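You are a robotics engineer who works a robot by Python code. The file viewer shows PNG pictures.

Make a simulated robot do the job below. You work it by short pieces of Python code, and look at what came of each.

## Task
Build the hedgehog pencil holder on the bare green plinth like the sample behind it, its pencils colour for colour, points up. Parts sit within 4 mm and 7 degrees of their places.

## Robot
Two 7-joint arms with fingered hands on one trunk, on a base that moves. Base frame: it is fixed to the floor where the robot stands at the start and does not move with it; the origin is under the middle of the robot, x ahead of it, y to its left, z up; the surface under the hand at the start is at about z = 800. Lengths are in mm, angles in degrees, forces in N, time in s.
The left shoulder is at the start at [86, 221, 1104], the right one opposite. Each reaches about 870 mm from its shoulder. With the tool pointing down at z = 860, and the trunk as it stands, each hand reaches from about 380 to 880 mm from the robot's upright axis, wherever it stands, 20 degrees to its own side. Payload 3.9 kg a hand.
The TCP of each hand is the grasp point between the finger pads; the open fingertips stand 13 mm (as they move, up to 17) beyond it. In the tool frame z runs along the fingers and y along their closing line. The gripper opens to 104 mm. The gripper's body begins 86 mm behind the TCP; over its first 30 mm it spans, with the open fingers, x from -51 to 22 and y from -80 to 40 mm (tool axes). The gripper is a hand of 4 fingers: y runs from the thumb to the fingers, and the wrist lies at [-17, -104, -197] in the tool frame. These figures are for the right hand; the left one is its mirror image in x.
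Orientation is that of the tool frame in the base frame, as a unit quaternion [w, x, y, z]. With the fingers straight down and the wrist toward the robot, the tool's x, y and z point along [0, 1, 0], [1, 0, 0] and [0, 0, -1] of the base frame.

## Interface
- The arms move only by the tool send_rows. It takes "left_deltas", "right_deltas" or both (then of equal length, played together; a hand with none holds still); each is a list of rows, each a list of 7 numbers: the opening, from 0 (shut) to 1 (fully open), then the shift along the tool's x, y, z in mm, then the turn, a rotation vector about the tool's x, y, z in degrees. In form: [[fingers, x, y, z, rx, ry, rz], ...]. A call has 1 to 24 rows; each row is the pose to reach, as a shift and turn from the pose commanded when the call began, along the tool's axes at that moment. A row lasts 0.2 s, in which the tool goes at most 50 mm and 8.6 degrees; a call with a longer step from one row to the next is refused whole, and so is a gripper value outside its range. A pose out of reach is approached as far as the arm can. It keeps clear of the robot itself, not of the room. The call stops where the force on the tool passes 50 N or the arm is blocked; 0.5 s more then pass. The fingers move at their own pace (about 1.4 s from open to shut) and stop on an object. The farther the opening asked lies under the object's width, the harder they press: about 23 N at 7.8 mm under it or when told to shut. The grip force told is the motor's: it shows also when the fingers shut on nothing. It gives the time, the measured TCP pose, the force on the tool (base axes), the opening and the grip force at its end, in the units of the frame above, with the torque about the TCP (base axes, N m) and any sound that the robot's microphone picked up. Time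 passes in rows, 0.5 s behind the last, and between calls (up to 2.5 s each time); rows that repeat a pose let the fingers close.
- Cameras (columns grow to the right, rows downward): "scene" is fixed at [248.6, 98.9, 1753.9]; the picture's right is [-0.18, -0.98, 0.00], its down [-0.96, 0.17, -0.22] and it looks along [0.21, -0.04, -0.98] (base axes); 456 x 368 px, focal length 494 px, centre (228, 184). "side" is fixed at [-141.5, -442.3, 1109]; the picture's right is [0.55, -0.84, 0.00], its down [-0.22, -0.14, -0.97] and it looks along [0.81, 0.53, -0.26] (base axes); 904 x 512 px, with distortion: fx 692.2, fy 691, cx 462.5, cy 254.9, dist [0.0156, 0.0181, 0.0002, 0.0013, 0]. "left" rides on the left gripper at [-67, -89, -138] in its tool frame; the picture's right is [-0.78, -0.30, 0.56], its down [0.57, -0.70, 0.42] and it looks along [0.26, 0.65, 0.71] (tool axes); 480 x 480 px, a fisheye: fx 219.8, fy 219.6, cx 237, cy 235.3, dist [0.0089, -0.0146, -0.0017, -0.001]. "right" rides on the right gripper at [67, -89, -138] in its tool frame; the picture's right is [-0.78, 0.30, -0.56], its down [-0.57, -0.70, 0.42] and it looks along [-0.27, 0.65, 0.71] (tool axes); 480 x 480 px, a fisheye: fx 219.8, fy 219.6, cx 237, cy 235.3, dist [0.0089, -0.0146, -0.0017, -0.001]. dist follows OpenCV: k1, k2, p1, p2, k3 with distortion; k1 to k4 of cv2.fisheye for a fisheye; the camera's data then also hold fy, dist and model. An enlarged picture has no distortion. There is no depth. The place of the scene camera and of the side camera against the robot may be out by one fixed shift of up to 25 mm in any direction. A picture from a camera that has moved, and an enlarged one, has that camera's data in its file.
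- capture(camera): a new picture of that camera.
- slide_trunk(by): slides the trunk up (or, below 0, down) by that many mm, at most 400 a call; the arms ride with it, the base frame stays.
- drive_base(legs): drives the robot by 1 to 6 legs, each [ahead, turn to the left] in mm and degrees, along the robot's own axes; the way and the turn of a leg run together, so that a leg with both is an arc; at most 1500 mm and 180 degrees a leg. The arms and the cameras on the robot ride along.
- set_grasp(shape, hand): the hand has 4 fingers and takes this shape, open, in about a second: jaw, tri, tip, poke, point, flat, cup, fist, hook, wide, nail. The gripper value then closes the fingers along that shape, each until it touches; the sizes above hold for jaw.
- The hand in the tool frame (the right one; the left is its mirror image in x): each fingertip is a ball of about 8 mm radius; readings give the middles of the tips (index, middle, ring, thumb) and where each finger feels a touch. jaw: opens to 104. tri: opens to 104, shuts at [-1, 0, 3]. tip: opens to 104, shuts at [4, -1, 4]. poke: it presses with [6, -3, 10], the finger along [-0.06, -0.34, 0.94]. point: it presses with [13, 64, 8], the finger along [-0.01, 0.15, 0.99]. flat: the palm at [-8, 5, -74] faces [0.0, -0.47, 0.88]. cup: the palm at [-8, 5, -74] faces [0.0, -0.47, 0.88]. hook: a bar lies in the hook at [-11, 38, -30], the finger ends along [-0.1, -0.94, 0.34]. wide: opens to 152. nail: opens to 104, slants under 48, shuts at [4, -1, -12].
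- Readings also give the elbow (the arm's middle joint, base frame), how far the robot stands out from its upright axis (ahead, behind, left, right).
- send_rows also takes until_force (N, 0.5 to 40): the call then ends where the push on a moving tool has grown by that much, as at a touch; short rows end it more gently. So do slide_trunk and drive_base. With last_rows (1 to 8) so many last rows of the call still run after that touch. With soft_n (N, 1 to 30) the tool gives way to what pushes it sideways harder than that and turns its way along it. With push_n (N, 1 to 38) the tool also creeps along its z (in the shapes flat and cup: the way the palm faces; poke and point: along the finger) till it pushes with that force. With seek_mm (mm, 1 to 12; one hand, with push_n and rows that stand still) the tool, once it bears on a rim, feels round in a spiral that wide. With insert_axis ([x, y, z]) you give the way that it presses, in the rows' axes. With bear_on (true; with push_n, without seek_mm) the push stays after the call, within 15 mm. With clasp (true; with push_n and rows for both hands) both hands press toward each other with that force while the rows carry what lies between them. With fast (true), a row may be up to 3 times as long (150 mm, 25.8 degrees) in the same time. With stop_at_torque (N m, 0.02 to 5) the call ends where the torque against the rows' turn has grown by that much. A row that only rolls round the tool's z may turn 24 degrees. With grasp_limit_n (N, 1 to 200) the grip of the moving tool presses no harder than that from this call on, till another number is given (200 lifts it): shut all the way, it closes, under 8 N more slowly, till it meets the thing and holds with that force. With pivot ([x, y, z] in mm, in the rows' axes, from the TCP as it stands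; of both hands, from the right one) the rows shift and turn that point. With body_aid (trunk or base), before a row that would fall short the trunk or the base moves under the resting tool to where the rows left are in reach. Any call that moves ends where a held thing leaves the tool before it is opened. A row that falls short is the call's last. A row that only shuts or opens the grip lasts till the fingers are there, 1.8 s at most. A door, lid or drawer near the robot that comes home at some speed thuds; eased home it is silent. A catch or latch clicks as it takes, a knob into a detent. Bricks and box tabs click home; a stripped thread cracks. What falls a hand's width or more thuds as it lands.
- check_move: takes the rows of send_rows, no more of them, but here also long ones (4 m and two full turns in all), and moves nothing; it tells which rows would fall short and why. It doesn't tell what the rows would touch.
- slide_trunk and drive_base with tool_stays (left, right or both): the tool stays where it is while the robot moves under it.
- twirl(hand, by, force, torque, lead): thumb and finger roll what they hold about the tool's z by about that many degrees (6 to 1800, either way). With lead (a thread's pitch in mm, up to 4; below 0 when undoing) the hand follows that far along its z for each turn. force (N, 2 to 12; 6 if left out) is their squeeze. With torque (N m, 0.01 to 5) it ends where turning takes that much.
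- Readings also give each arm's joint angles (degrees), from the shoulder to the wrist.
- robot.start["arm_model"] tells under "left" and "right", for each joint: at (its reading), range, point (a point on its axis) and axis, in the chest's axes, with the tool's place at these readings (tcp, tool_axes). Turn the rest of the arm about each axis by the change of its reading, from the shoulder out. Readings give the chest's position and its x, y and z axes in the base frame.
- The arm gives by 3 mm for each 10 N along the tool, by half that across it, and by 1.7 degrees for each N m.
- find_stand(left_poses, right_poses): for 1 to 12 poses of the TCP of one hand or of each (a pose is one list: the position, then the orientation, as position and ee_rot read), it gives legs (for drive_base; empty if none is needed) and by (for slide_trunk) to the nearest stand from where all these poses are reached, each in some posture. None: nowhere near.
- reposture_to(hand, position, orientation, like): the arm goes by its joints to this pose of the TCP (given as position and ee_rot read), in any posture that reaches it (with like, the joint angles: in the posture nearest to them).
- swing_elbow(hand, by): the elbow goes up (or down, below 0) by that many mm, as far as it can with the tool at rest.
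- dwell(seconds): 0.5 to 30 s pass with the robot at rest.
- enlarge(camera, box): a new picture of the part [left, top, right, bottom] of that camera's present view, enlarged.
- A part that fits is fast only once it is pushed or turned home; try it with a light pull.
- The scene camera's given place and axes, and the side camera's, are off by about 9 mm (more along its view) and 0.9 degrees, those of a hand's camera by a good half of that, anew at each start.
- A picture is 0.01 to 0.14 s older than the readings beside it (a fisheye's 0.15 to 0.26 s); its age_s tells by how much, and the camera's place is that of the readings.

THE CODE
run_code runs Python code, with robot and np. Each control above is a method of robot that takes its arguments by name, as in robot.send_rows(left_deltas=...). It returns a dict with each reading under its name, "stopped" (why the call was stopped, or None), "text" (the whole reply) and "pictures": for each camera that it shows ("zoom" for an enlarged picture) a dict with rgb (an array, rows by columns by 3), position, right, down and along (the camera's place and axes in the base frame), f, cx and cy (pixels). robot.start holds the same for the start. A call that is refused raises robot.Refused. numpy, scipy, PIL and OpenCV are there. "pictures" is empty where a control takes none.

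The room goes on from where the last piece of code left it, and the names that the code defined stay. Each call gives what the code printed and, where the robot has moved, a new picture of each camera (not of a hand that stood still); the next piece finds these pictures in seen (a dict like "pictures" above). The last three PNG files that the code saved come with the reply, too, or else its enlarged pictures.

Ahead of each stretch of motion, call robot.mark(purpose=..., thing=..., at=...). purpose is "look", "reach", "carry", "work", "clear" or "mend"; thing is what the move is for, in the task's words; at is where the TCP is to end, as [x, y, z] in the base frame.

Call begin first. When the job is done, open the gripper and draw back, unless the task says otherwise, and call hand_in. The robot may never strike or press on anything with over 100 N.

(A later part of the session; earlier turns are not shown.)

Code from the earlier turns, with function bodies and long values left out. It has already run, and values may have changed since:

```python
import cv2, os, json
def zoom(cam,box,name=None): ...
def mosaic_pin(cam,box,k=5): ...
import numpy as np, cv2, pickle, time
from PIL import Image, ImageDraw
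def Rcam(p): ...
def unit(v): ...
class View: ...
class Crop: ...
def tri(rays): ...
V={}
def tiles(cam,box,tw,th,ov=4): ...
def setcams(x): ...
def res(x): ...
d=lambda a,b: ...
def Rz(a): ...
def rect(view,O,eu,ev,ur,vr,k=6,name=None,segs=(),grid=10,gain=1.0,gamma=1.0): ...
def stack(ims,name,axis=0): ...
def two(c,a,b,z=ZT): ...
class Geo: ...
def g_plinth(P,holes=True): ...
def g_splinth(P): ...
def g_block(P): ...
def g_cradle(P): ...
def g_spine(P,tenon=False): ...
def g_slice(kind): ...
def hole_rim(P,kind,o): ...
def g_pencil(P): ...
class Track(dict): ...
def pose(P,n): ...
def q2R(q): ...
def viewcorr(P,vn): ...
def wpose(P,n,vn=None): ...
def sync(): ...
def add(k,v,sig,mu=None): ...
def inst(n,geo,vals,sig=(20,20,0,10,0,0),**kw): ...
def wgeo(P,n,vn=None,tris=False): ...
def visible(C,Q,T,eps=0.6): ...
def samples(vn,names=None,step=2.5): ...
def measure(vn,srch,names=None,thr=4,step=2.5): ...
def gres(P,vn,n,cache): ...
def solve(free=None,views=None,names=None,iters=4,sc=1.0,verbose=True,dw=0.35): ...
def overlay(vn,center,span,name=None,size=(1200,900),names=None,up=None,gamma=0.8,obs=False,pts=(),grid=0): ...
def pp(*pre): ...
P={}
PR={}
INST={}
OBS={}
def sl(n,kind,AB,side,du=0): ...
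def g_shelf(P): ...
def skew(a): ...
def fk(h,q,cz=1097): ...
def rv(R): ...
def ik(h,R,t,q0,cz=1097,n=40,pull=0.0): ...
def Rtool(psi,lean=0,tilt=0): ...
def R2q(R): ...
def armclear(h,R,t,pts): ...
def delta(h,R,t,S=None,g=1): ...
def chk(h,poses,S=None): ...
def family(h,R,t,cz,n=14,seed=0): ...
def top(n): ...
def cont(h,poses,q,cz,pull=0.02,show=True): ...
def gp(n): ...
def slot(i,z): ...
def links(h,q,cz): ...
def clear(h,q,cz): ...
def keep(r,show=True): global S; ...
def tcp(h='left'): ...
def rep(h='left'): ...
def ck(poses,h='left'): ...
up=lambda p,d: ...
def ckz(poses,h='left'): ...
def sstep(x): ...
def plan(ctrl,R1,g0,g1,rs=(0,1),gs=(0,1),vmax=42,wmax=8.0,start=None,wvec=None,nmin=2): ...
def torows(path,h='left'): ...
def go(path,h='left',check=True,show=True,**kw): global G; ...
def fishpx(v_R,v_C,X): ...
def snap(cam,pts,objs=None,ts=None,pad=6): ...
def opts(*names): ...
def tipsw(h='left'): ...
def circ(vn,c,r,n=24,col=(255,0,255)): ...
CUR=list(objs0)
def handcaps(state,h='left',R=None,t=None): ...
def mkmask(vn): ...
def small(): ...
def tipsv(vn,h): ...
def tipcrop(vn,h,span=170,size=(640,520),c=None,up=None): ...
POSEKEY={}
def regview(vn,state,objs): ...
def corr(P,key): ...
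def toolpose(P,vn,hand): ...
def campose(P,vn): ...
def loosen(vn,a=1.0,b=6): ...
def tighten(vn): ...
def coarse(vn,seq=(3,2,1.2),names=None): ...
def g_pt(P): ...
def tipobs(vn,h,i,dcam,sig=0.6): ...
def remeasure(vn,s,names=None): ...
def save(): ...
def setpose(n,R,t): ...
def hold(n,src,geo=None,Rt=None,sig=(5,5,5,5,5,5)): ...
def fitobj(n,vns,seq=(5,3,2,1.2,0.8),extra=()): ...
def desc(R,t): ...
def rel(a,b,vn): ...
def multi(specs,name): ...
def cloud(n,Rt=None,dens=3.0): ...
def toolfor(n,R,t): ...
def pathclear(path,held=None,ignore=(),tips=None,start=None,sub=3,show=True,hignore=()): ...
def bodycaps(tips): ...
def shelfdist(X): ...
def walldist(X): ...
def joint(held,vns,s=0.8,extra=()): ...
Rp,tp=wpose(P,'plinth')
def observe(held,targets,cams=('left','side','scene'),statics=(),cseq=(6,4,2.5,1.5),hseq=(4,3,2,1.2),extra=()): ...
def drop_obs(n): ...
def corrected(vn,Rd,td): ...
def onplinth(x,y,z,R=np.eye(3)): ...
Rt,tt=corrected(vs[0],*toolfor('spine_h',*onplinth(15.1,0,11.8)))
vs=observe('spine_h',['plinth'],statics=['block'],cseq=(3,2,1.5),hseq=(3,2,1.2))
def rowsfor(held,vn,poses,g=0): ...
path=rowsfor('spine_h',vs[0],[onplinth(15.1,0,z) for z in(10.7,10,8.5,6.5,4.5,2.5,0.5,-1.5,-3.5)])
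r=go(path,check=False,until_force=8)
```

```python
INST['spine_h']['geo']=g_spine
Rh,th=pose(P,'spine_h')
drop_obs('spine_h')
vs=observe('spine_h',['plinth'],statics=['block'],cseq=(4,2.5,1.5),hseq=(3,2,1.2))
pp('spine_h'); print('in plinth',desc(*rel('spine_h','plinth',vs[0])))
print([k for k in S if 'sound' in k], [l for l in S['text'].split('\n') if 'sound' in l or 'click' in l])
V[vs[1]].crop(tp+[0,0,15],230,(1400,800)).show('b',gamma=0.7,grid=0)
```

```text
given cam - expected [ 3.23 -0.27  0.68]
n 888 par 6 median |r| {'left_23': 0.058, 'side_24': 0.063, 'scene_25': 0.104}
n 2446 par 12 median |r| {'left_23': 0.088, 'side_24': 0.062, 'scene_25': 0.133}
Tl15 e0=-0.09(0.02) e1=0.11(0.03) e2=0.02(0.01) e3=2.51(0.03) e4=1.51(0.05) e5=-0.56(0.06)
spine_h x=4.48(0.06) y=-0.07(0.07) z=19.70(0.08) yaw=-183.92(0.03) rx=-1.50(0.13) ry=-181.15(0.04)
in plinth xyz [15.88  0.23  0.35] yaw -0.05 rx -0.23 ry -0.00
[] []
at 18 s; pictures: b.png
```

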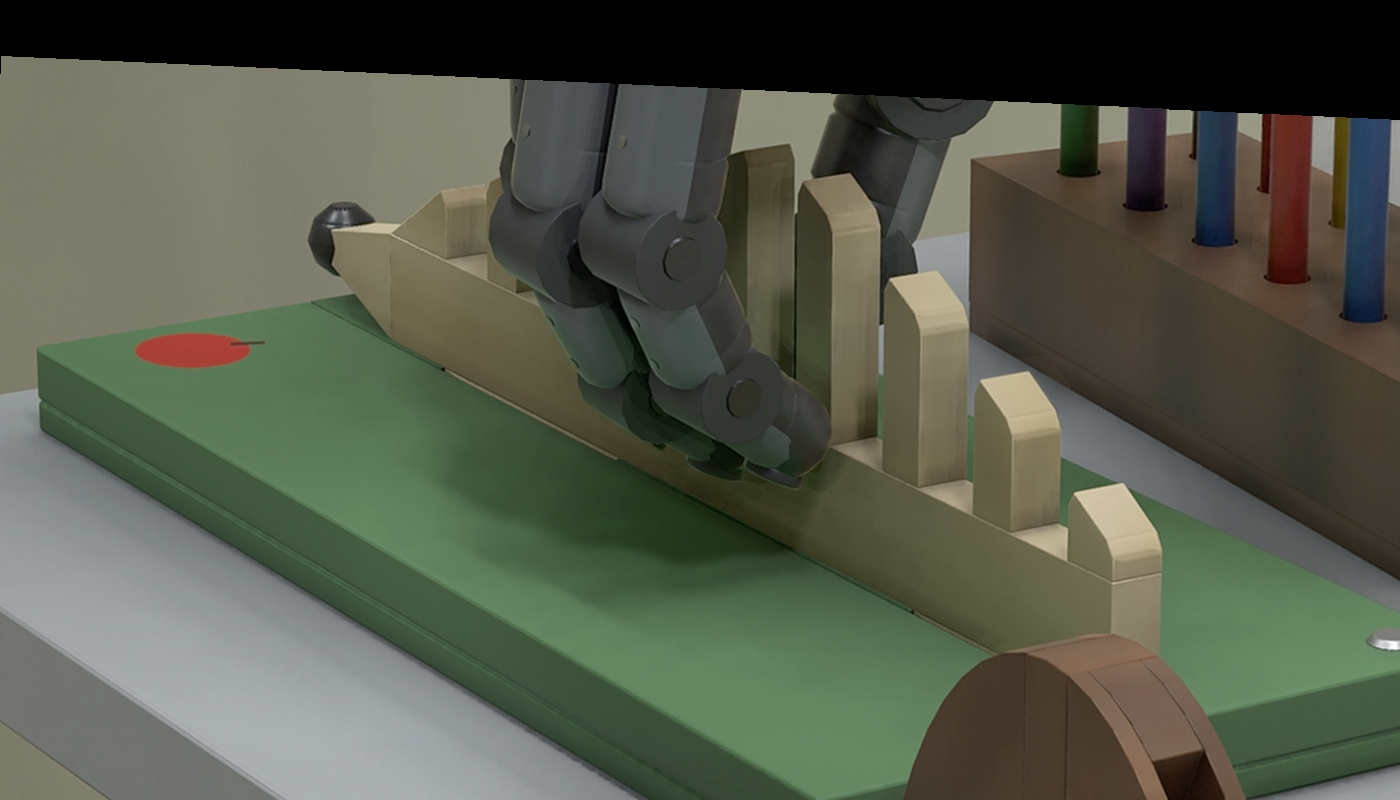

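```python
drop_obs('spine_h'); CUR.remove('spine_h')
inst('SP',g_spine,[15.5,0.1,0.3,0,0,0],sig=(1,1,0.5,0.5,1.5,0.2),parent='plinth'); CUR.append('SP')
for vn in V:
    if 'spine_h' in V[vn].objs: V[vn].objs.remove('spine_h')
for vn in list(OBS):
    if vn not in('scene0','side0','left0','right0','side1','right1','left_1','side_2','scene_3'): OBS.pop(vn)
R0,t0=tcp(); c=wpose(P,'s_C')[1]; print(c,P['s_C.yaw'])
Rc=Rtool(P['s_C.yaw']-90)
p1=[(R0,t0,0.2)]
G=0.2
p2=plan([t0+[0,0,50],t0+[-5,-15,95],[380,70,935],[c[0],c[1],905]],Rc,0.2,1.0,rs=(0.25,0.97),gs=(0.3,0.9),vmax=38)
jaw=lambda g:np.array([[-9,8+52*g,4],[11,8+52*g,4],[32,9+52*g,0],[0,-9-52*g,2]])
pathclear(p2,tips=jaw); print(len(p2))
robot.mark(purpose='clear',thing='spine of the hedgehog',at=[float(x) for x in t0+[0,0,70]])
r=go(p1+p2[:3])
```

```text
[356.67  19.72 801.27] -13.190932091155497
clearance: thumbtip-SP 4.9 (row 1), middletip-table 29.9 (row 0), indextip-s_C 47.3 (row 13), wrist-p05 53.8 (row 0), cam-p01 79.2 (row 0), cam-p02 79.4 (row 0)
16
t 20.7 stop None pos [451.2 171.1 908. ] psi 167.27 z-axis [-0.025, 0.028, -0.999] F [-0.1, 0.1, 0.2] T [0.04, 0.01, -0.01] open 19.4 grip 0.1
   tips [[-7.9, 17.8, 3.9], [11.1, 18.4, 4.0], [31.2, 17.7, 1.1], [0.7, -19.1, 2.8]] q [68.4, 51.1, -77.8, 99.1, 108.9, -103.5, -130.0] elbow [331.4, 378.8, 1210.1] chest [0.5, 0.1, 1241.7] {}
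   rows 4 miss [ 1.12 -0.44 -2.88] [ 0.14  0.12 -0.05]
at 21 s; pictures: scene, left, side
```

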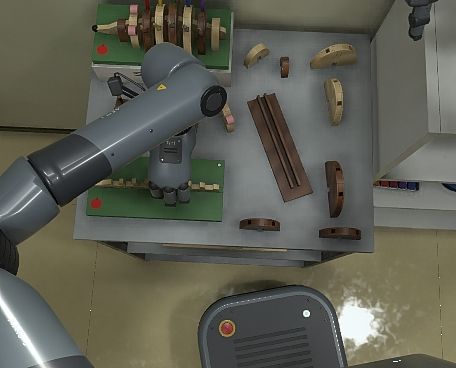

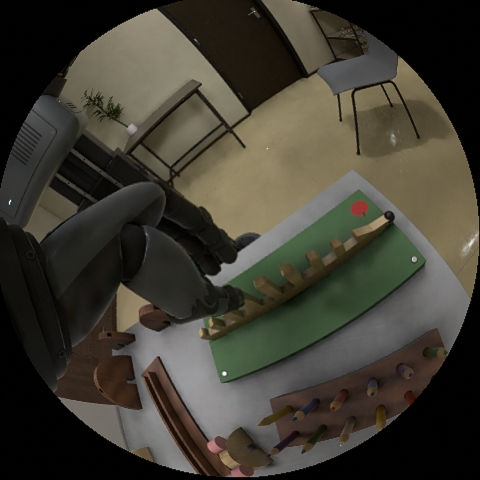

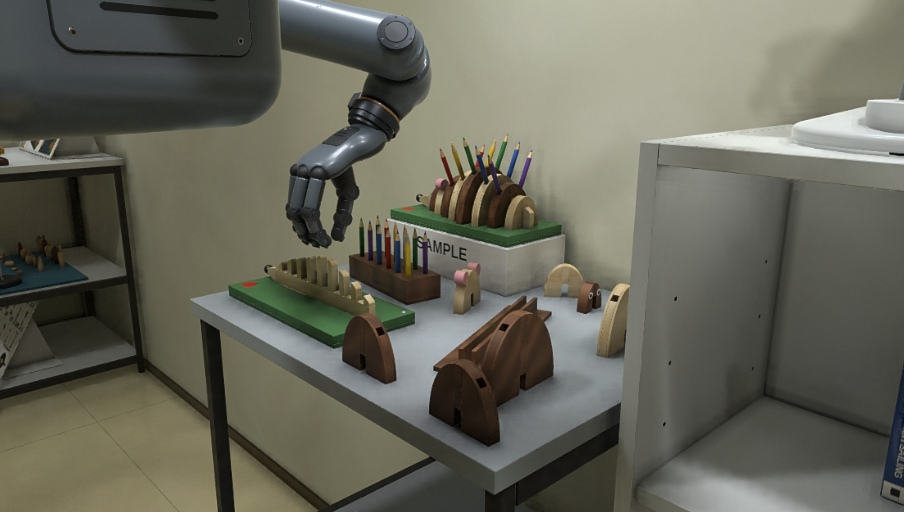

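```python
lib12=r'''
def cmd(): return CMD
def torows(path,h='left'):
    R0,t0=CMD; return [[float(np.clip(g,0,1))]+[round(float(x),3) for x in R0.T@(t-t0)]+[round(float(x),3) for x in np.degrees(rv(R0.T@R))] for R,t,g in path]
_plan=globals().get('_plan',plan)
def plan(ctrl,R1,g0,g1,start=None,**kw): return _plan(ctrl,R1,g0,g1,start=start or CMD,**kw)
def go(path,check=False,show=True,**kw):
    global G,CMD
    rows=torows(path); assert len(rows)<=24,len(rows)
    if check:
        c=robot.check_move(left_deltas=rows)
        if not c['text'].startswith('every row'): print('NOT SENT',c['text']); return None
    r=robot.send_rows(left_deltas=rows,**kw); keep(r,False); R,t=tcp(); G=rows[-1][0]
    if r['stopped']:
        X=np.array([CMD[1]]+[p[1] for p in path]); Y=np.concatenate([a+(b-a)*np.linspace(0,1,41)[:,None] for a,b in zip(X[:-1],X[1:])]); k=np.linalg.norm(Y-(t+OFF),axis=1).argmin()
        CMD=(path[k//41][0],Y[k]); G=rows[k//41][0]
    else: CMD=path[-1][:2]
    if show:
        print('t',S['t'],'rows',len(rows),'STOP: '+r['stopped'][:60] if r['stopped'] else '','pos',t,'read-aim',np.round(t-path[-1][1],1),np.round(np.degrees(rv(R@path[-1][0].T)),1),'F',S.get('left_mean force',S['left_wrist_force']),'open',S['left_opening'],'grip',S['left_gripper_force'])
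        print('   tips',S['left_fingertips'],'touch',S.get('left_touch'),'q',np.round(S['left_joint angles']).astype(int),'chest z',S['chest position'][2],[l for l in r['text'].split('\n') if any(w in l for w in('sound','heard','click','thud','short','left the'))])
    return r
def anchor(vn):
    global CMD,OFF
    R,t=toolpose(P,vn,'left'); print('true-aim',np.round(t-CMD[1],2),np.round(np.degrees(rv(R@CMD[0].T)),2)); CMD=(R,t); OFF=t-tcp()[1]
def rowsfor(held,poses,g=0): return [toolfor(held,R,t)+(g,) for R,t in poses]
'''
open('lib12.py','w').write(lib12); exec(lib12)
CMD=p2[2][:2]; OFF=np.zeros(3)
robot.mark(purpose='reach',thing='brown slice',at=[float(c[0]),float(c[1]),838.])
r=go(p2[3:],check=True)
r=keep(robot.set_grasp(shape='tip',hand='left')); G=1
```

```text
t 23.8 rows 13  pos [359.2  18.2 907.2] read-aim [ 2.5 -1.5  2.2] [-0.2  0.4 -0. ] F [-0.4, 0.4, -0.1] open 101.4 grip 0.1
   tips [[-11.7, 59.3, 3.0], [10.8, 60.9, 4.2], [34.8, 60.5, -0.5], [-0.1, -60.6, 1.2]] touch None q [ 62  64 -82 133  86 -42 -28] chest z 1240.1 []
t 24.7 stop None pos [358.7  17.8 904.6] psi -103.44 z-axis [-0.006, -0.003, -1.0] F [0.1, 0.1, -0.3] T [-0.01, -0.01, 0.0] open 98.2 grip 0.0
   tips [[-12.6, 58.3, 2.4], [11.1, -3.1, -39.9], [30.4, -7.3, -51.2], [-0.1, -60.6, 1.2]] q [61.5, 63.8, -82.3, 133.3, 85.8, -42.0, -28.1] elbow [282.2, 432.3, 1212.3] chest [0.8, -0.3, 1240.1] {}
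at 25 s; pictures: scene, left, side
```

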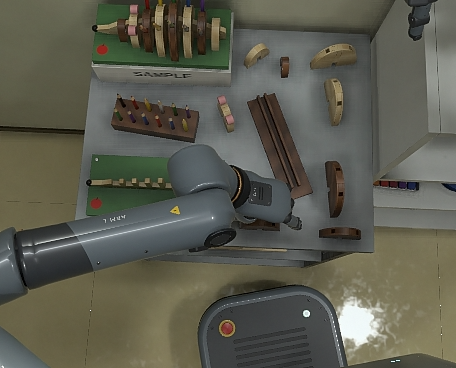

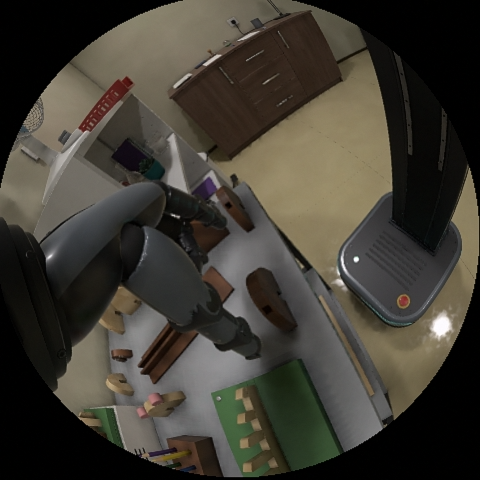

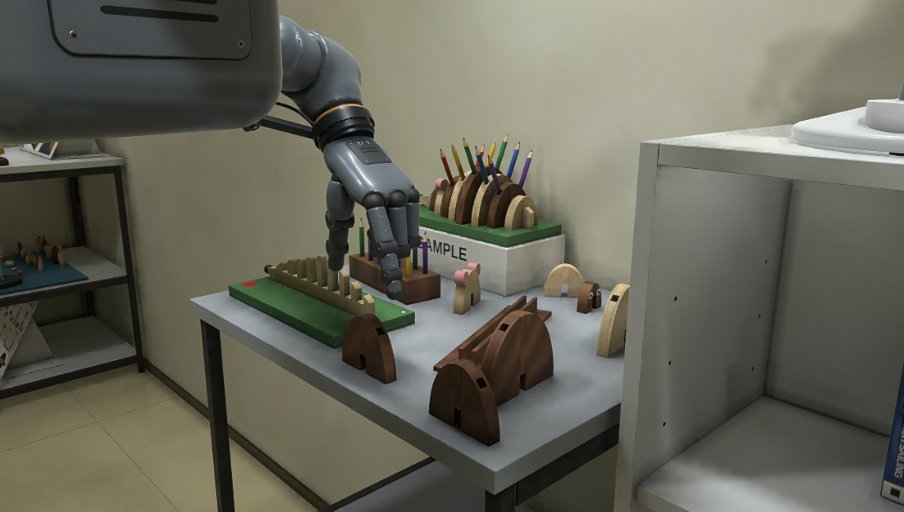

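```python
lib13=r'''
def tipmodel(g):
    h=(104*g+15)/2
    return np.array([[np.interp(h,[8,18,24,40,59],[-7.3,-8.2,-9.1,-11,-12.2]),h-0.8,np.interp(h,[8,24,59],[4,3.7,3.0])],[11.1,-3.1,-39.9],[30.4,-7.3,-51.2],[0,-h-0.8,np.interp(h,[8,25,60],[3,2.4,1.1])]])
def bodycaps(tips):
    tips=np.array(tips,float); caps=[]
    base=np.array([-14,28,-76.]); d=tips[0]-base; L=np.linalg.norm(d); o=unit([0,d[2],-d[1]])
    mid=base*0.45+tips[0]*0.55+o*np.sqrt(max(44**2-(L/2)**2,0))*0.9
    caps+=[(tips[0],tips[0]*0.7+mid*0.3,7.5,'indextip'),(tips[0]*0.65+mid*0.35,mid,10.,'index'),(mid,base,11.,'indexbase')]
    for i,x,nm,kn in((1,10,'middle',(38,-36)),(2,32,'ring',(34,-42))):
        k=np.array([x,kn[0],kn[1]]); dp=np.array([x,tips[i][1]+14,tips[i][2]+8.])
        caps+=[(tips[i],dp,8.,nm+'tip'),(dp,k,9.5,nm),(k,np.array([x,28,-76.]),11.,nm+'base')]
    th=tips[3]; tm=np.array([-2,min(th[1]*0.55-26,-32),-50.]); tb=np.array([-2,-45,-100.])
    caps+=[(th,th*0.8+tm*0.2,7.5,'thumbtip'),(th*0.62+tm*0.38,tm,11.5,'thumb'),(tm,tb,19.,'thumbbase'),(np.array([-4,22,-85.]),np.array([0,-60,-150.]),20.,'palm'),(np.array([32,22,-85.]),np.array([22,-60,-150.]),20.,'palm'),
           (np.array([17,-65,-145.]),np.array([17,-104,-197.]),48.,'wrist'),(np.array([-80,-105,-155.]),np.array([-30,-75,-150.]),22.,'cam')]
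    return caps
def handcaps(state,h='left'):
    R,t=q2R(state[h+'_ee_rot']),np.array(state[h+'_position'])
    return [(R@a+t,R@b+t,r+2) for a,b,r,n in bodycaps(state[h+'_fingertips']) if not(n in('wrist','cam'))]
def slicegrasp(n,zc,psi0,lean=0):
    """tool pose for a pinch across the width, touching at height zc; psi0: rough yaw of thumb->index"""
    k=INST[n]['kind']; a,h=P[k+'.a'],P[k+'.h']; y=a*np.sqrt(1-(zc/h)**2); nr=unit([y/a**2,zc/h**2]); cy,cz=y+6.3*nr[0],zc+6.3*nr[1]
    g=(2*cy-15)/104; T=tipmodel(g); m=(T[0]+T[3])/2; Y=unit(T[0]-T[3]); Zt=unit(np.array([0,0,1.])-Y*Y[2]); F=np.array([np.cross(Y,Zt),Y,Zt]).T
    yaw=P[n+'.yaw']+90; psi=yaw+180*np.round((psi0-yaw)/180); R=Rtool(psi,lean)@F.T
    return R,wpose(P,n)[1]+[0,0,cz]-R@m,g,np.degrees(np.arctan2(nr[1],nr[0]))
'''
open('lib13.py','w').write(lib13); exec(lib13)
vs=observe(None,['SP','plinth','s_C'],statics=['s_D','block','s_ears'],cseq=(5,3,2,1.2),extra=('SP.','s_C.'))
pp('SP','s_C'); anchor(vs[0])
print(slicegrasp('s_C',30,-103))
R,t=toolpose(P,vs[0],'left'); segs=[]
for a_,b_,r_,nm in bodycaps(S['left_fingertips'])[:12]: segs+=circ(vs[0],R@a_+t,r_)+circ(vs[0],R@b_+t,r_)
v5=snap('side',np.r_[tipsw(),tipsw()+[0,0,50]]); segs=[]
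for a_,b_,r_,nm in bodycaps(S['left_fingertips'])[:12]: segs+=circ(v5,R@a_+t,r_)+circ(v5,R@b_+t,r_)
V[v5].crop(t+[0,0,35],170,(1100,900)).show('a',segs,gamma=0.6,grid=0)
```

```text
given cam - expected [1.78 0.88 0.24]
n 3384 par 15 median |r| {'left_26': 0.072, 'side_27': 0.066, 'scene_28': 0.087}
Tl17 e0=-0.17(0.03) e1=0.01(0.02) e2=0.06(0.01) e3=-0.04(0.05) e4=1.90(0.08) e5=-0.20(0.08)
SP x=15.85(0.07) y=0.31(0.08) z=0.32(0.07) yaw=-0.05(0.03) rx=0.12(0.13) ry=-0.02(0.05)
s_C x=356.65(0.05) y=19.74(0.07) yaw=-13.13(0.07)
true-aim [ 2.   -0.01 -0.6 ] [-0.36  0.37 -0.18]
(array([[ 1.  , -0.09, -0.  ],
       [-0.09, -1.  , -0.02],
       [-0.  ,  0.02, -1.  ]]), array([362.06,  18.49, 835.95]), np.float64(0.6246894782055844), np.float64(19.19764500536535))
at 25 s; pictures: a.png
```

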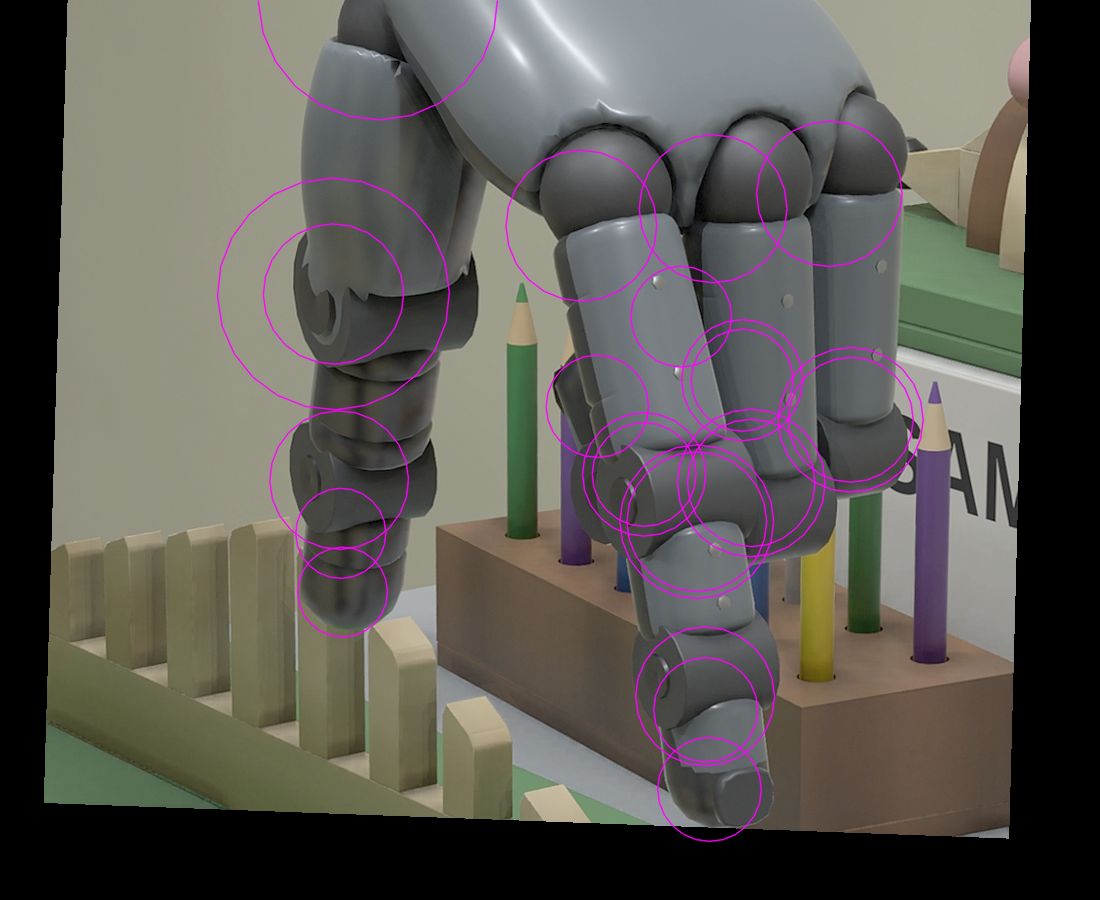

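```python
R,t=toolpose(P,vs[0],'left'); T=np.array(S['left_fingertips'])@R.T+t
v6=snap('left',np.r_[T[[0,3]],T[[0,3]]+[0,0,20]],ts=56); v7=snap('scene',T[[0,3]]); v8=snap('side',T[[0,3]])
CC={}; ims=[]
for vn,i in[(v6,0),(v6,3),(v8,0),(v8,3),(v7,0)]:
    cr=V[vn].crop(T[i],40,(380,380),None if vn==v8 else [1,0,0]); CC[vn,i]=cr; cr.show('tmp',circ(vn,T[i],7.5),gamma=0.55,grid=50); ims.append(np.array(Image.open('tmp.png')))
os.remove('tmp.png'); stack(ims,'a',1)
```

```text
at 25 s; pictures: a.png
```

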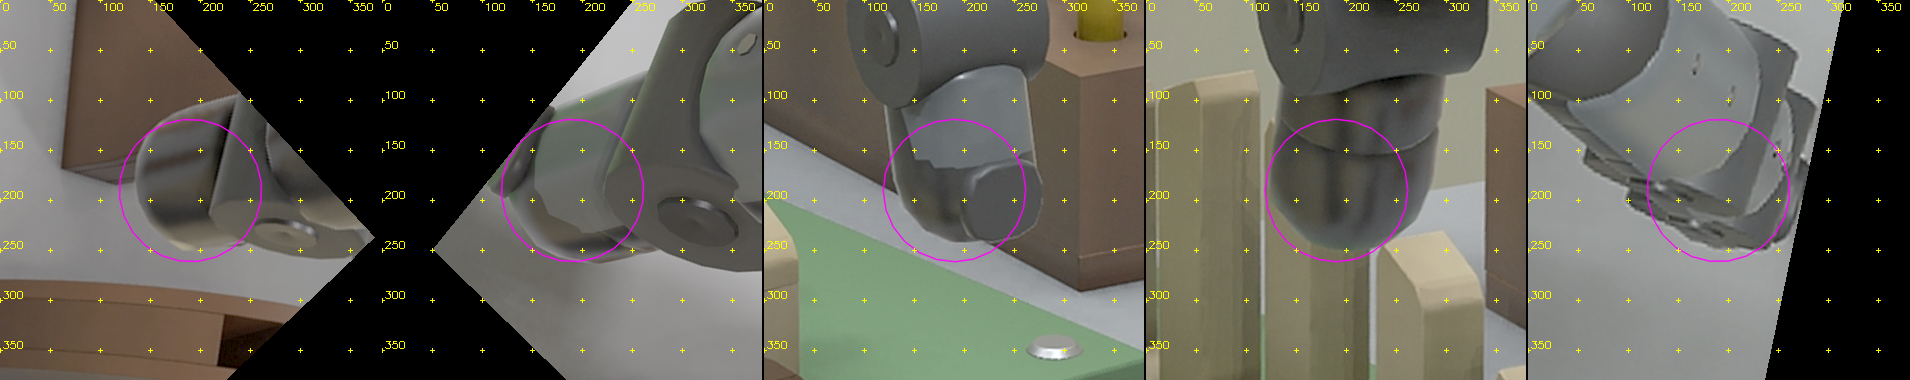

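```python
for (vn,i),uv in {(v6,0):(205,181),(v6,3):(208,186),(v8,0):(201,171),(v8,3):(206,170)}.items(): tipobs(vn,'left',i,CC[vn,i].dcam(uv))
V['left_1'].key=dict(V['left_1'].key); V['left_1'].key['left']='Tstale1'
for i in range(6): add('Tstale1.e%d'%i,P['Tl4.e%d'%i],0.4 if i<3 else 2.0,0)
for vn in('left_5','left_20'):
    V[vn].objs=[n for n in V[vn].objs if n!='spine_h']; tighten(vn)
    m0=V[vn].mask; measure(vn,0.8,[n for n in V[vn].objs if n in('block','s_BB','s_C','s_D','s_ears','s_tail','plinth','splinth') or n.startswith('p0')])
for k in POSEKEY.values():
    for i in range(6): PR[k+'.e%d'%i]=(0,0.13 if i<3 else 0.7)
solve(iters=3)
pp('left','ZT','plinth','SP','s_C','Tl0','Tstale1','Tl4','Tl6','Tl13','Tl17',*[n for n in INST if n.startswith('tip_Tl')]); anchor(vs[0])
```

```text
n 22552 par 327 median |r| {'scene0': 0.064, 'side0': 0.054, 'left0': 0.086, 'right0': 0.084, 'side1': 0.065, 'right1': 0.105, 'left_1': 0.051, 'side_2': 0.082, 'scene_3': 0.318, 'left_26': 0.07, 'side_27': 0.055, 'scene_28': 0.076, 'left_30': 0.491, 'side_32': 1.071, 'left_5': 0.042, 'left_20': 0.052}
left c0=0.17(0.08) c1=0.40(0.08) c2=0.12(0.09) c3=6.66(0.49) c4=1.57(0.49) c5=-3.38(0.59)
ZT =801.49(0.67)
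plinth x=464.50(0.39) y=203.45(0.34) z=817.01(0.67) yaw=-102.54(0.10)
SP x=15.87(0.08) y=0.31(0.09) z=0.21(0.12) yaw=-0.05(0.04) rx=0.10(0.15) ry=-0.02(0.05)
s_C x=356.43(0.38) y=18.86(0.42) yaw=-13.11(0.11)
Tl0 e0=0.07(0.07) e1=-0.00(0.07) e2=-0.05(0.06) e3=-0.31(0.58) e4=-0.09(0.48) e5=0.53(0.35)
Tstale1 e0=0.18(0.07) e1=0.02(0.07) e2=0.02(0.06) e3=0.81(0.41) e4=-0.64(0.38) e5=0.17(0.34)
Tl4 e0=-0.00(0.13) e1=-0.00(0.13) e2=0.00(0.13) e3=0.22(0.60) e4=-0.23(0.60) e5=0.07(0.58)
Tl6 e0=0.06(0.07) e1=-0.06(0.07) e2=-0.07(0.06) e3=0.08(0.41) e4=-0.48(0.38) e5=0.12(0.34)
Tl13 e0=0.19(0.07) e1=-0.02(0.08) e2=-0.01(0.07) e3=-0.15(0.53) e4=0.40(0.51) e5=-1.07(0.34)
Tl17 e0=-0.08(0.07) e1=-0.04(0.07) e2=0.08(0.06) e3=0.42(0.39) e4=0.68(0.43) e5=0.22(0.34)
tip_Tl4_0 x=-8.92(0.64) y=23.72(0.65) z=3.37(0.76)
tip_Tl4_3 x=-0.51(0.79) y=-24.95(1.19) z=2.52(0.81)
tip_Tl4_1 x=11.15(0.79) y=23.55(1.19) z=3.69(1.18)
tip_Tl17_0 x=-12.36(0.53) y=58.53(0.79) z=2.16(1.11)
tip_Tl17_3 x=0.02(0.62) y=-60.37(1.09) z=1.01(1.02)
true-aim [ 0.46 -1.22  0.41] [ 0.09 -0.05  0.01]
at 25 s; pictures: none, as the robot has not moved
```

```python
Rg,tg,gg,sl_=slicegrasp('s_C',28,-103); print(tg,gg,sl_)
path=plan([tg+[0,0,30],tg],Rg,1,gg+0.14,rs=(0,0.6),gs=(0,0.6),vmax=25)
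pathclear(path,tips=tipmodel,start=CMD)
path+=[(Rg,tg,gg+0.1),(Rg,tg,gg-0.12)]
r=go(path,grasp_limit_n=14)
```

```text
[361.86  17.6  834.  ] 0.6384936708881223 17.69069603140876
clearance: middle-s_C 1.4 (row 4), thumbtip-table 22.5 (row 4), wrist-SP 98.0 (row 4), indexbase-shelf 203.6 (row 4), wrist-wall 351.4 (row 0)
t 27.4 rows 7  pos [360.8  19.5 836.1] read-aim [-1.1  1.9  2.1] [0.5 0.  0.2] F [-0.37, -0.21, 0.03] open 62.7 grip 13.7
   tips [[-10.3, 37.7, 3.7], [10.5, -2.6, -50.7], [30.0, -7.2, -59.2], [0.4, -39.7, 3.3]] touch [[-9.3, 32.8, 6.0], None, None, [1.2, -34.2, 5.3]] q [ 52  60 -87 128  68 -35 -18] chest z 1240.1 []
at 27 s; pictures: scene, left, side
```

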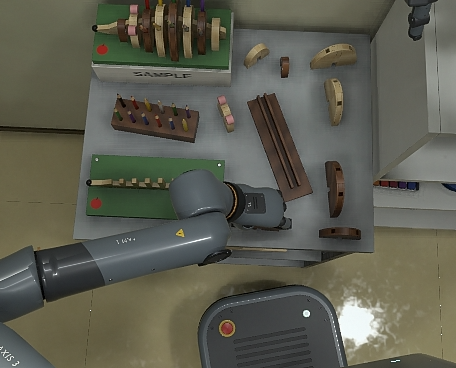

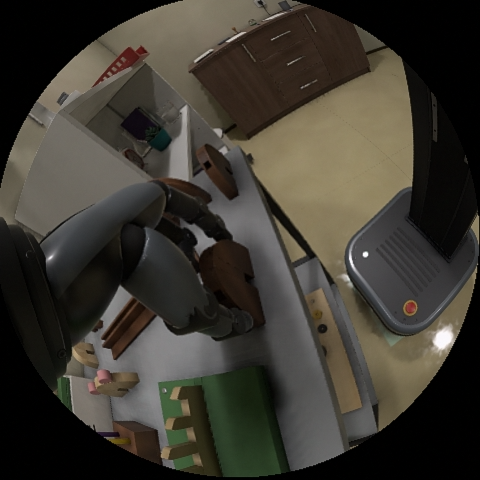

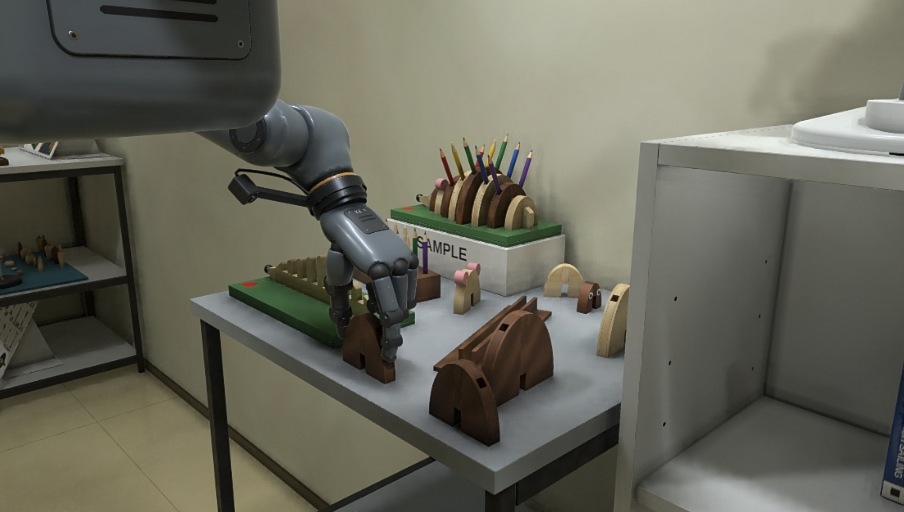

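```python
hold('hC','s_C')
vs=observe('hC',[],statics=['SP','plinth','s_D'],cseq=(4,2.5,1.5),hseq=(3,2,1.2))
pp('hC'); print(desc(*wpose(P,'hC',vs[0]))); anchor(vs[0]); c=wpose(P,'hC',vs[0])[1]+[0,0,30]
multi([(vs[0],c,130,(800,700)),(vs[1],c,110,(700,700))],'a')
```

```text
given cam - expected [ 0.63  0.84 -0.04]
n 395 par 6 median |r| {'left_33': 0.081, 'side_34': 0.072, 'scene_35': 0.058}
n 1638 par 12 median |r| {'left_33': 0.069, 'side_34': 0.096, 'scene_35': 0.034}
Tl19 e0=-0.17(0.03) e1=-0.08(0.02) e2=0.05(0.02) e3=-0.59(0.05) e4=0.09(0.05) e5=-1.26(0.06)
hC x=-3.11(0.07) y=-0.32(0.10) z=33.32(0.09) yaw=-170.88(0.11) rx=-0.72(0.19) ry=180.38(0.12)
xyz [357.04  19.76 801.53] yaw -14.23 rx -0.03 ry 0.37
true-aim [-1.65  1.99  0.85] [ 0.32 -0.06  0.27]
at 27 s; pictures: a.png
```

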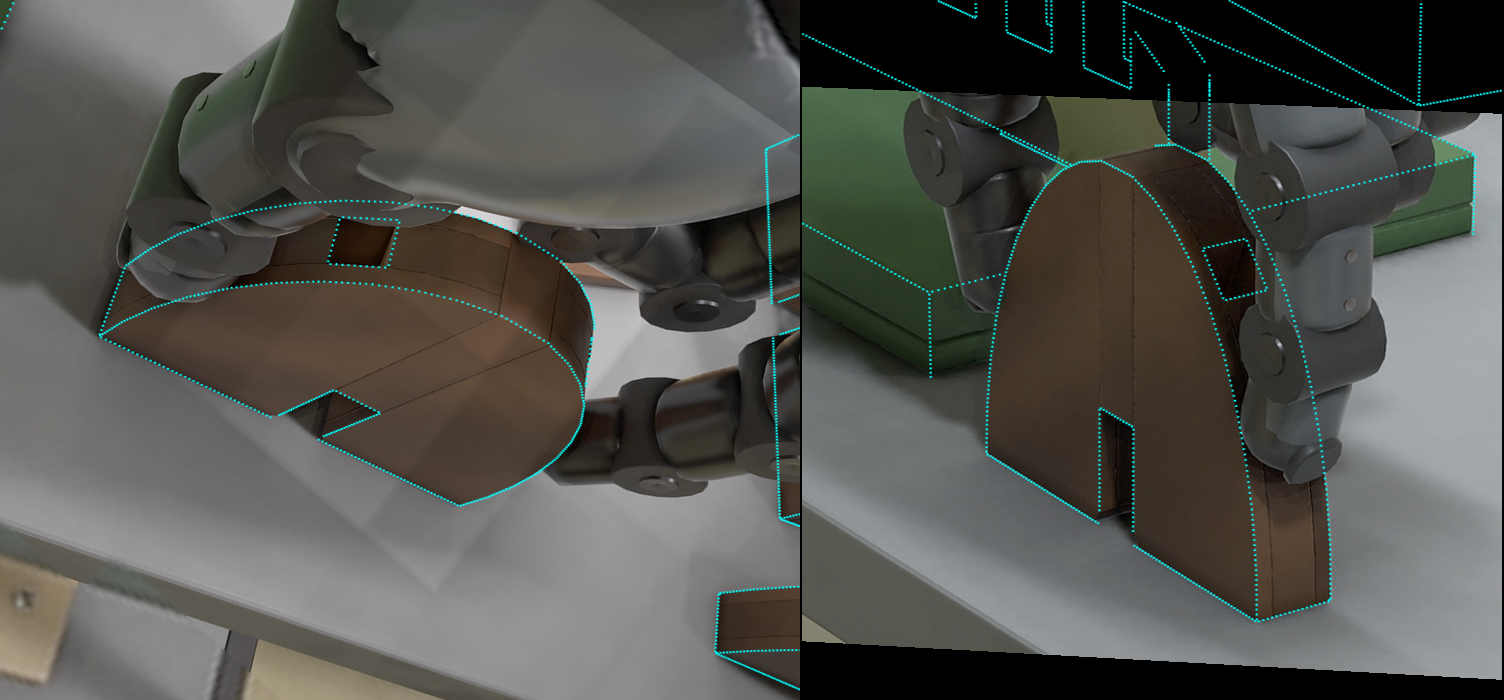

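```python
lib14=r'''
def inslot(i,z,flip=False,dx=0,dy=0):
    Rs,ts=wpose(P,'SP'); Rp,tp=wpose(P,'plinth'); R=Rp@Rz(P['SP.yaw'])
    return R@(Rz(180) if flip else np.eye(3)), ts+R@np.array([(i-3.5)*P['sp.p']+dx,dy,z])
def flipfor(held,i,psi=-12.6):
    R,t=toolfor(held,*inslot(i,0)); return (R[:2,1]@Rz(psi)[:2,0])<0
def slotrel(held,vn,i,flip):
    R,t=wpose(P,held,vn); R0,t0=inslot(i,0); R=R0.T@R@(Rz(180) if flip else np.eye(3)); t=R0.T@(t-t0)
    print('in slot %d:'%i,desc(R,t),'| bridge x %.2f'%((t+R@[0,0,20])[0])); return R,t
def forget(vns):
    for vn in vns: OBS.pop(vn,None); V.pop(vn,None)
'''
open('lib14.py','w').write(lib14); exec(lib14)
forget(vs)
fl=flipfor('hC',2); Rt,tt=toolfor('hC',*inslot(2,60,fl)); t0=CMD[1]; print(desc(Rt,tt))
path=plan([t0+[0,0,60],[385,110,935],tt+[-10,-10,30],tt],Rt,G,G,rs=(0.1,0.85),vmax=38)
pathclear(path,'hC',start=CMD); path+=[path[-1]]*2
robot.mark(purpose='carry',thing='brown slice',at=[float(x) for x in toolfor('hC',*inslot(2,0,fl))[1]])
r=go(path,check=True)
vs=observe('hC',['SP'],statics=['plinth','block'],cseq=(5,3,2,1.2),hseq=(4,2.5,1.5))
pp('hC'); anchor(vs[0]); slotrel('hC',vs[0],2,fl); c=wpose(P,'hC',vs[0])[1]
multi([(vs[0],c,170,(900,700)),(vs[1],c,150,(800,700))],'a')
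```

```text
xyz [469.6  227.5  910.55] yaw -93.47 rx 0.77 ry -179.74
clearance: HELD-SP 7.9 (row 14), thumbtip-table 27.7 (row 0), HELD-plinth 30.8 (row 1), indextip-cradle 56.8 (row 0), index-s_D 72.2 (row 0), indexbase-s_BB 115.9 (row 2)
t 31.1 rows 17  pos [471.4 227.6 909.4] read-aim [ 1.8  0.1 -1.1] [ 0.1 -0.  -0.1] F [0.32, 0.06, -0.21] open 62.9 grip 14.3
   tips [[-9.9, 36.9, 4.2], [10.9, -2.1, -56.8], [29.8, -4.4, -65.5], [-0.1, -40.0, 3.4]] touch [[-10.7, 33.0, 5.7], None, None, [-0.9, -33.6, 5.4]] q [  81   88 -123  134   10  -44  103] chest z 1244.4 []
given cam - expected [-0.01 -1.07  1.15]
n 405 par 6 median |r| {'left_36': 0.071, 'side_37': 0.066, 'scene_38': 0.149}
n 2715 par 12 median |r| {'left_36': 0.065, 'side_37': 0.056, 'scene_38': 0.073}
Tl21 e0=0.05(0.03) e1=0.02(0.03) e2=0.12(0.02) e3=0.33(0.06) e4=-0.12(0.05) e5=-0.20(0.11)
hC x=-3.43(0.10) y=0.10(0.13) z=34.16(0.14) yaw=-171.43(0.14) rx=-0.52(0.16) ry=180.39(0.16)
true-aim [ 2.13 -0.02 -1.35] [ 0.14 -0.01  0.02]
in slot 2: xyz [-0.28  2.55 57.81] yaw 0.57 rx 0.18 ry 0.12 | bridge x -0.24
at 31 s; pictures: scene, left, side, a.png
```

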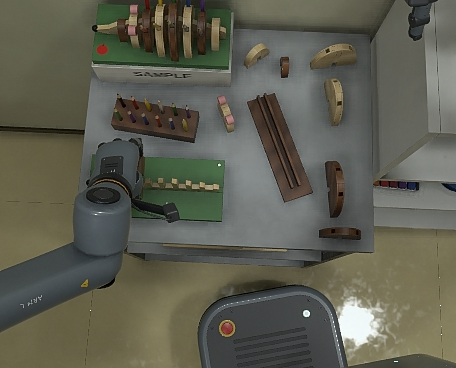

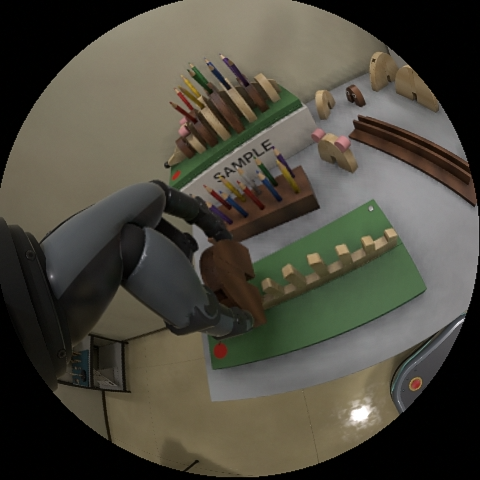

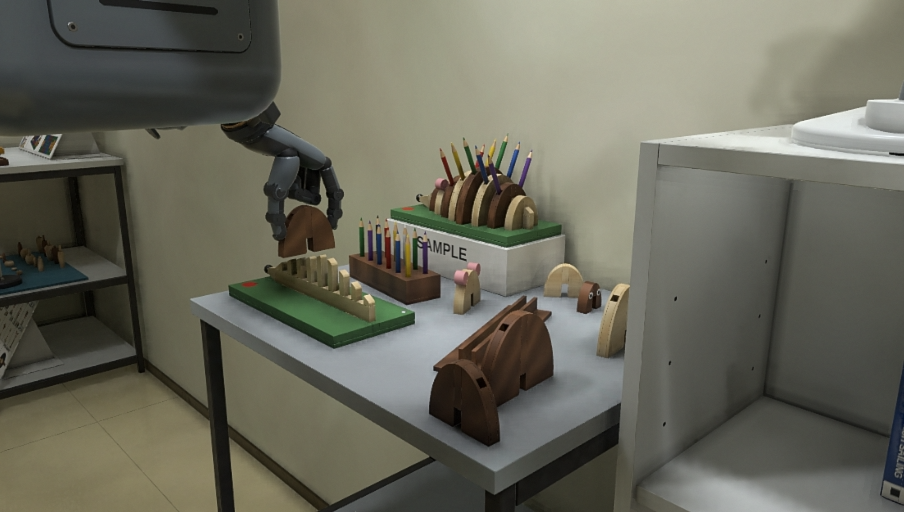

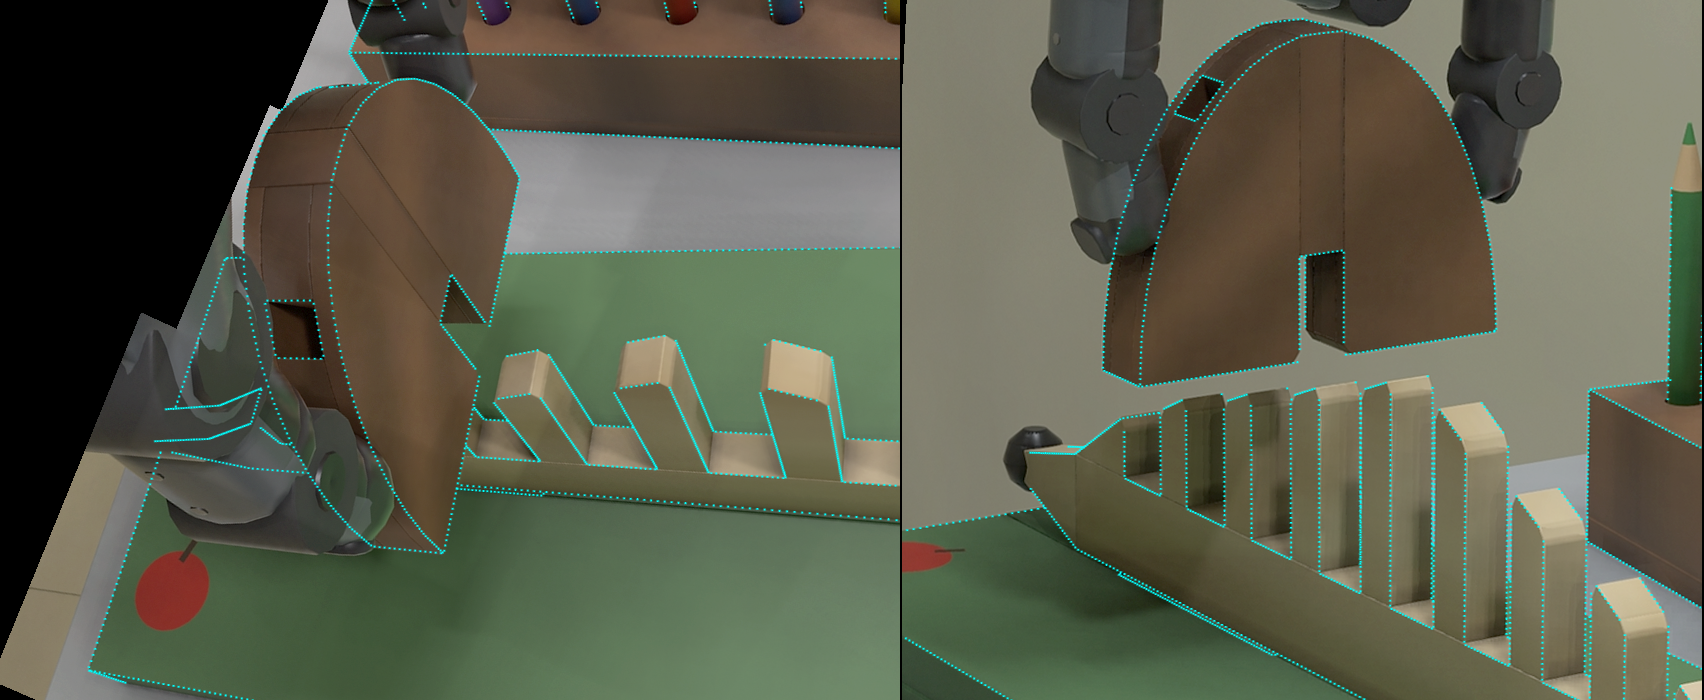

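```python
path=rowsfor('hC',[inslot(2,z,fl) for z in(56,51,45,39,35.5,35.5,35.5)],G)
r=go(path,until_force=3)
forget(vs)
vs=observe('hC',['SP'],statics=['plinth'],cseq=(3,2,1.2),hseq=(2.5,1.5))
pp('hC'); anchor(vs[0]); slotrel('hC',vs[0],2,fl); c=wpose(P,'hC',vs[0])[1]
multi([(vs[0],c,130,(800,600)),(vs[1],c+[0,0,15],130,(800,600))],'a')
```

```text
t 32.8 rows 7  pos [468.1 226.3 886.3] read-aim [-1.2 -1.5 -0.6] [-0.5 -0.2  0. ] F [-0.23, 0.74, 0.22] open 62.9 grip 13.6
   tips [[-9.9, 36.9, 4.2], [10.9, -2.1, -56.8], [29.8, -4.4, -65.5], [-0.1, -40.0, 3.4]] touch [[-8.6, 33.2, 5.6], None, None, [0.2, -34.1, 5.0]] q [  77   86 -123  132    5  -42  107] chest z 1244.4 []
given cam - expected [-0.41  1.51  1.01]
n 338 par 6 median |r| {'left_39': 0.049, 'side_40': 0.089, 'scene_41': 0.078}
n 2233 par 12 median |r| {'left_39': 0.05, 'side_40': 0.092, 'scene_41': 0.173}
Tl23 e0=0.11(0.04) e1=-0.01(0.04) e2=0.03(0.02) e3=0.09(0.06) e4=0.50(0.05) e5=0.17(0.10)
hC x=-1.70(0.10) y=0.01(0.14) z=33.86(0.16) yaw=-171.39(0.15) rx=-0.54(0.22) ry=177.32(0.16)
true-aim [-1.14 -1.01 -0.43] [-0.35 -0.22  0.07]
in slot 2: xyz [-0.29 -1.06 35.4 ] yaw 0.03 rx 0.28 ry 2.78 | bridge x 0.68
at 33 s; pictures: scene, left, side, a.png
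```

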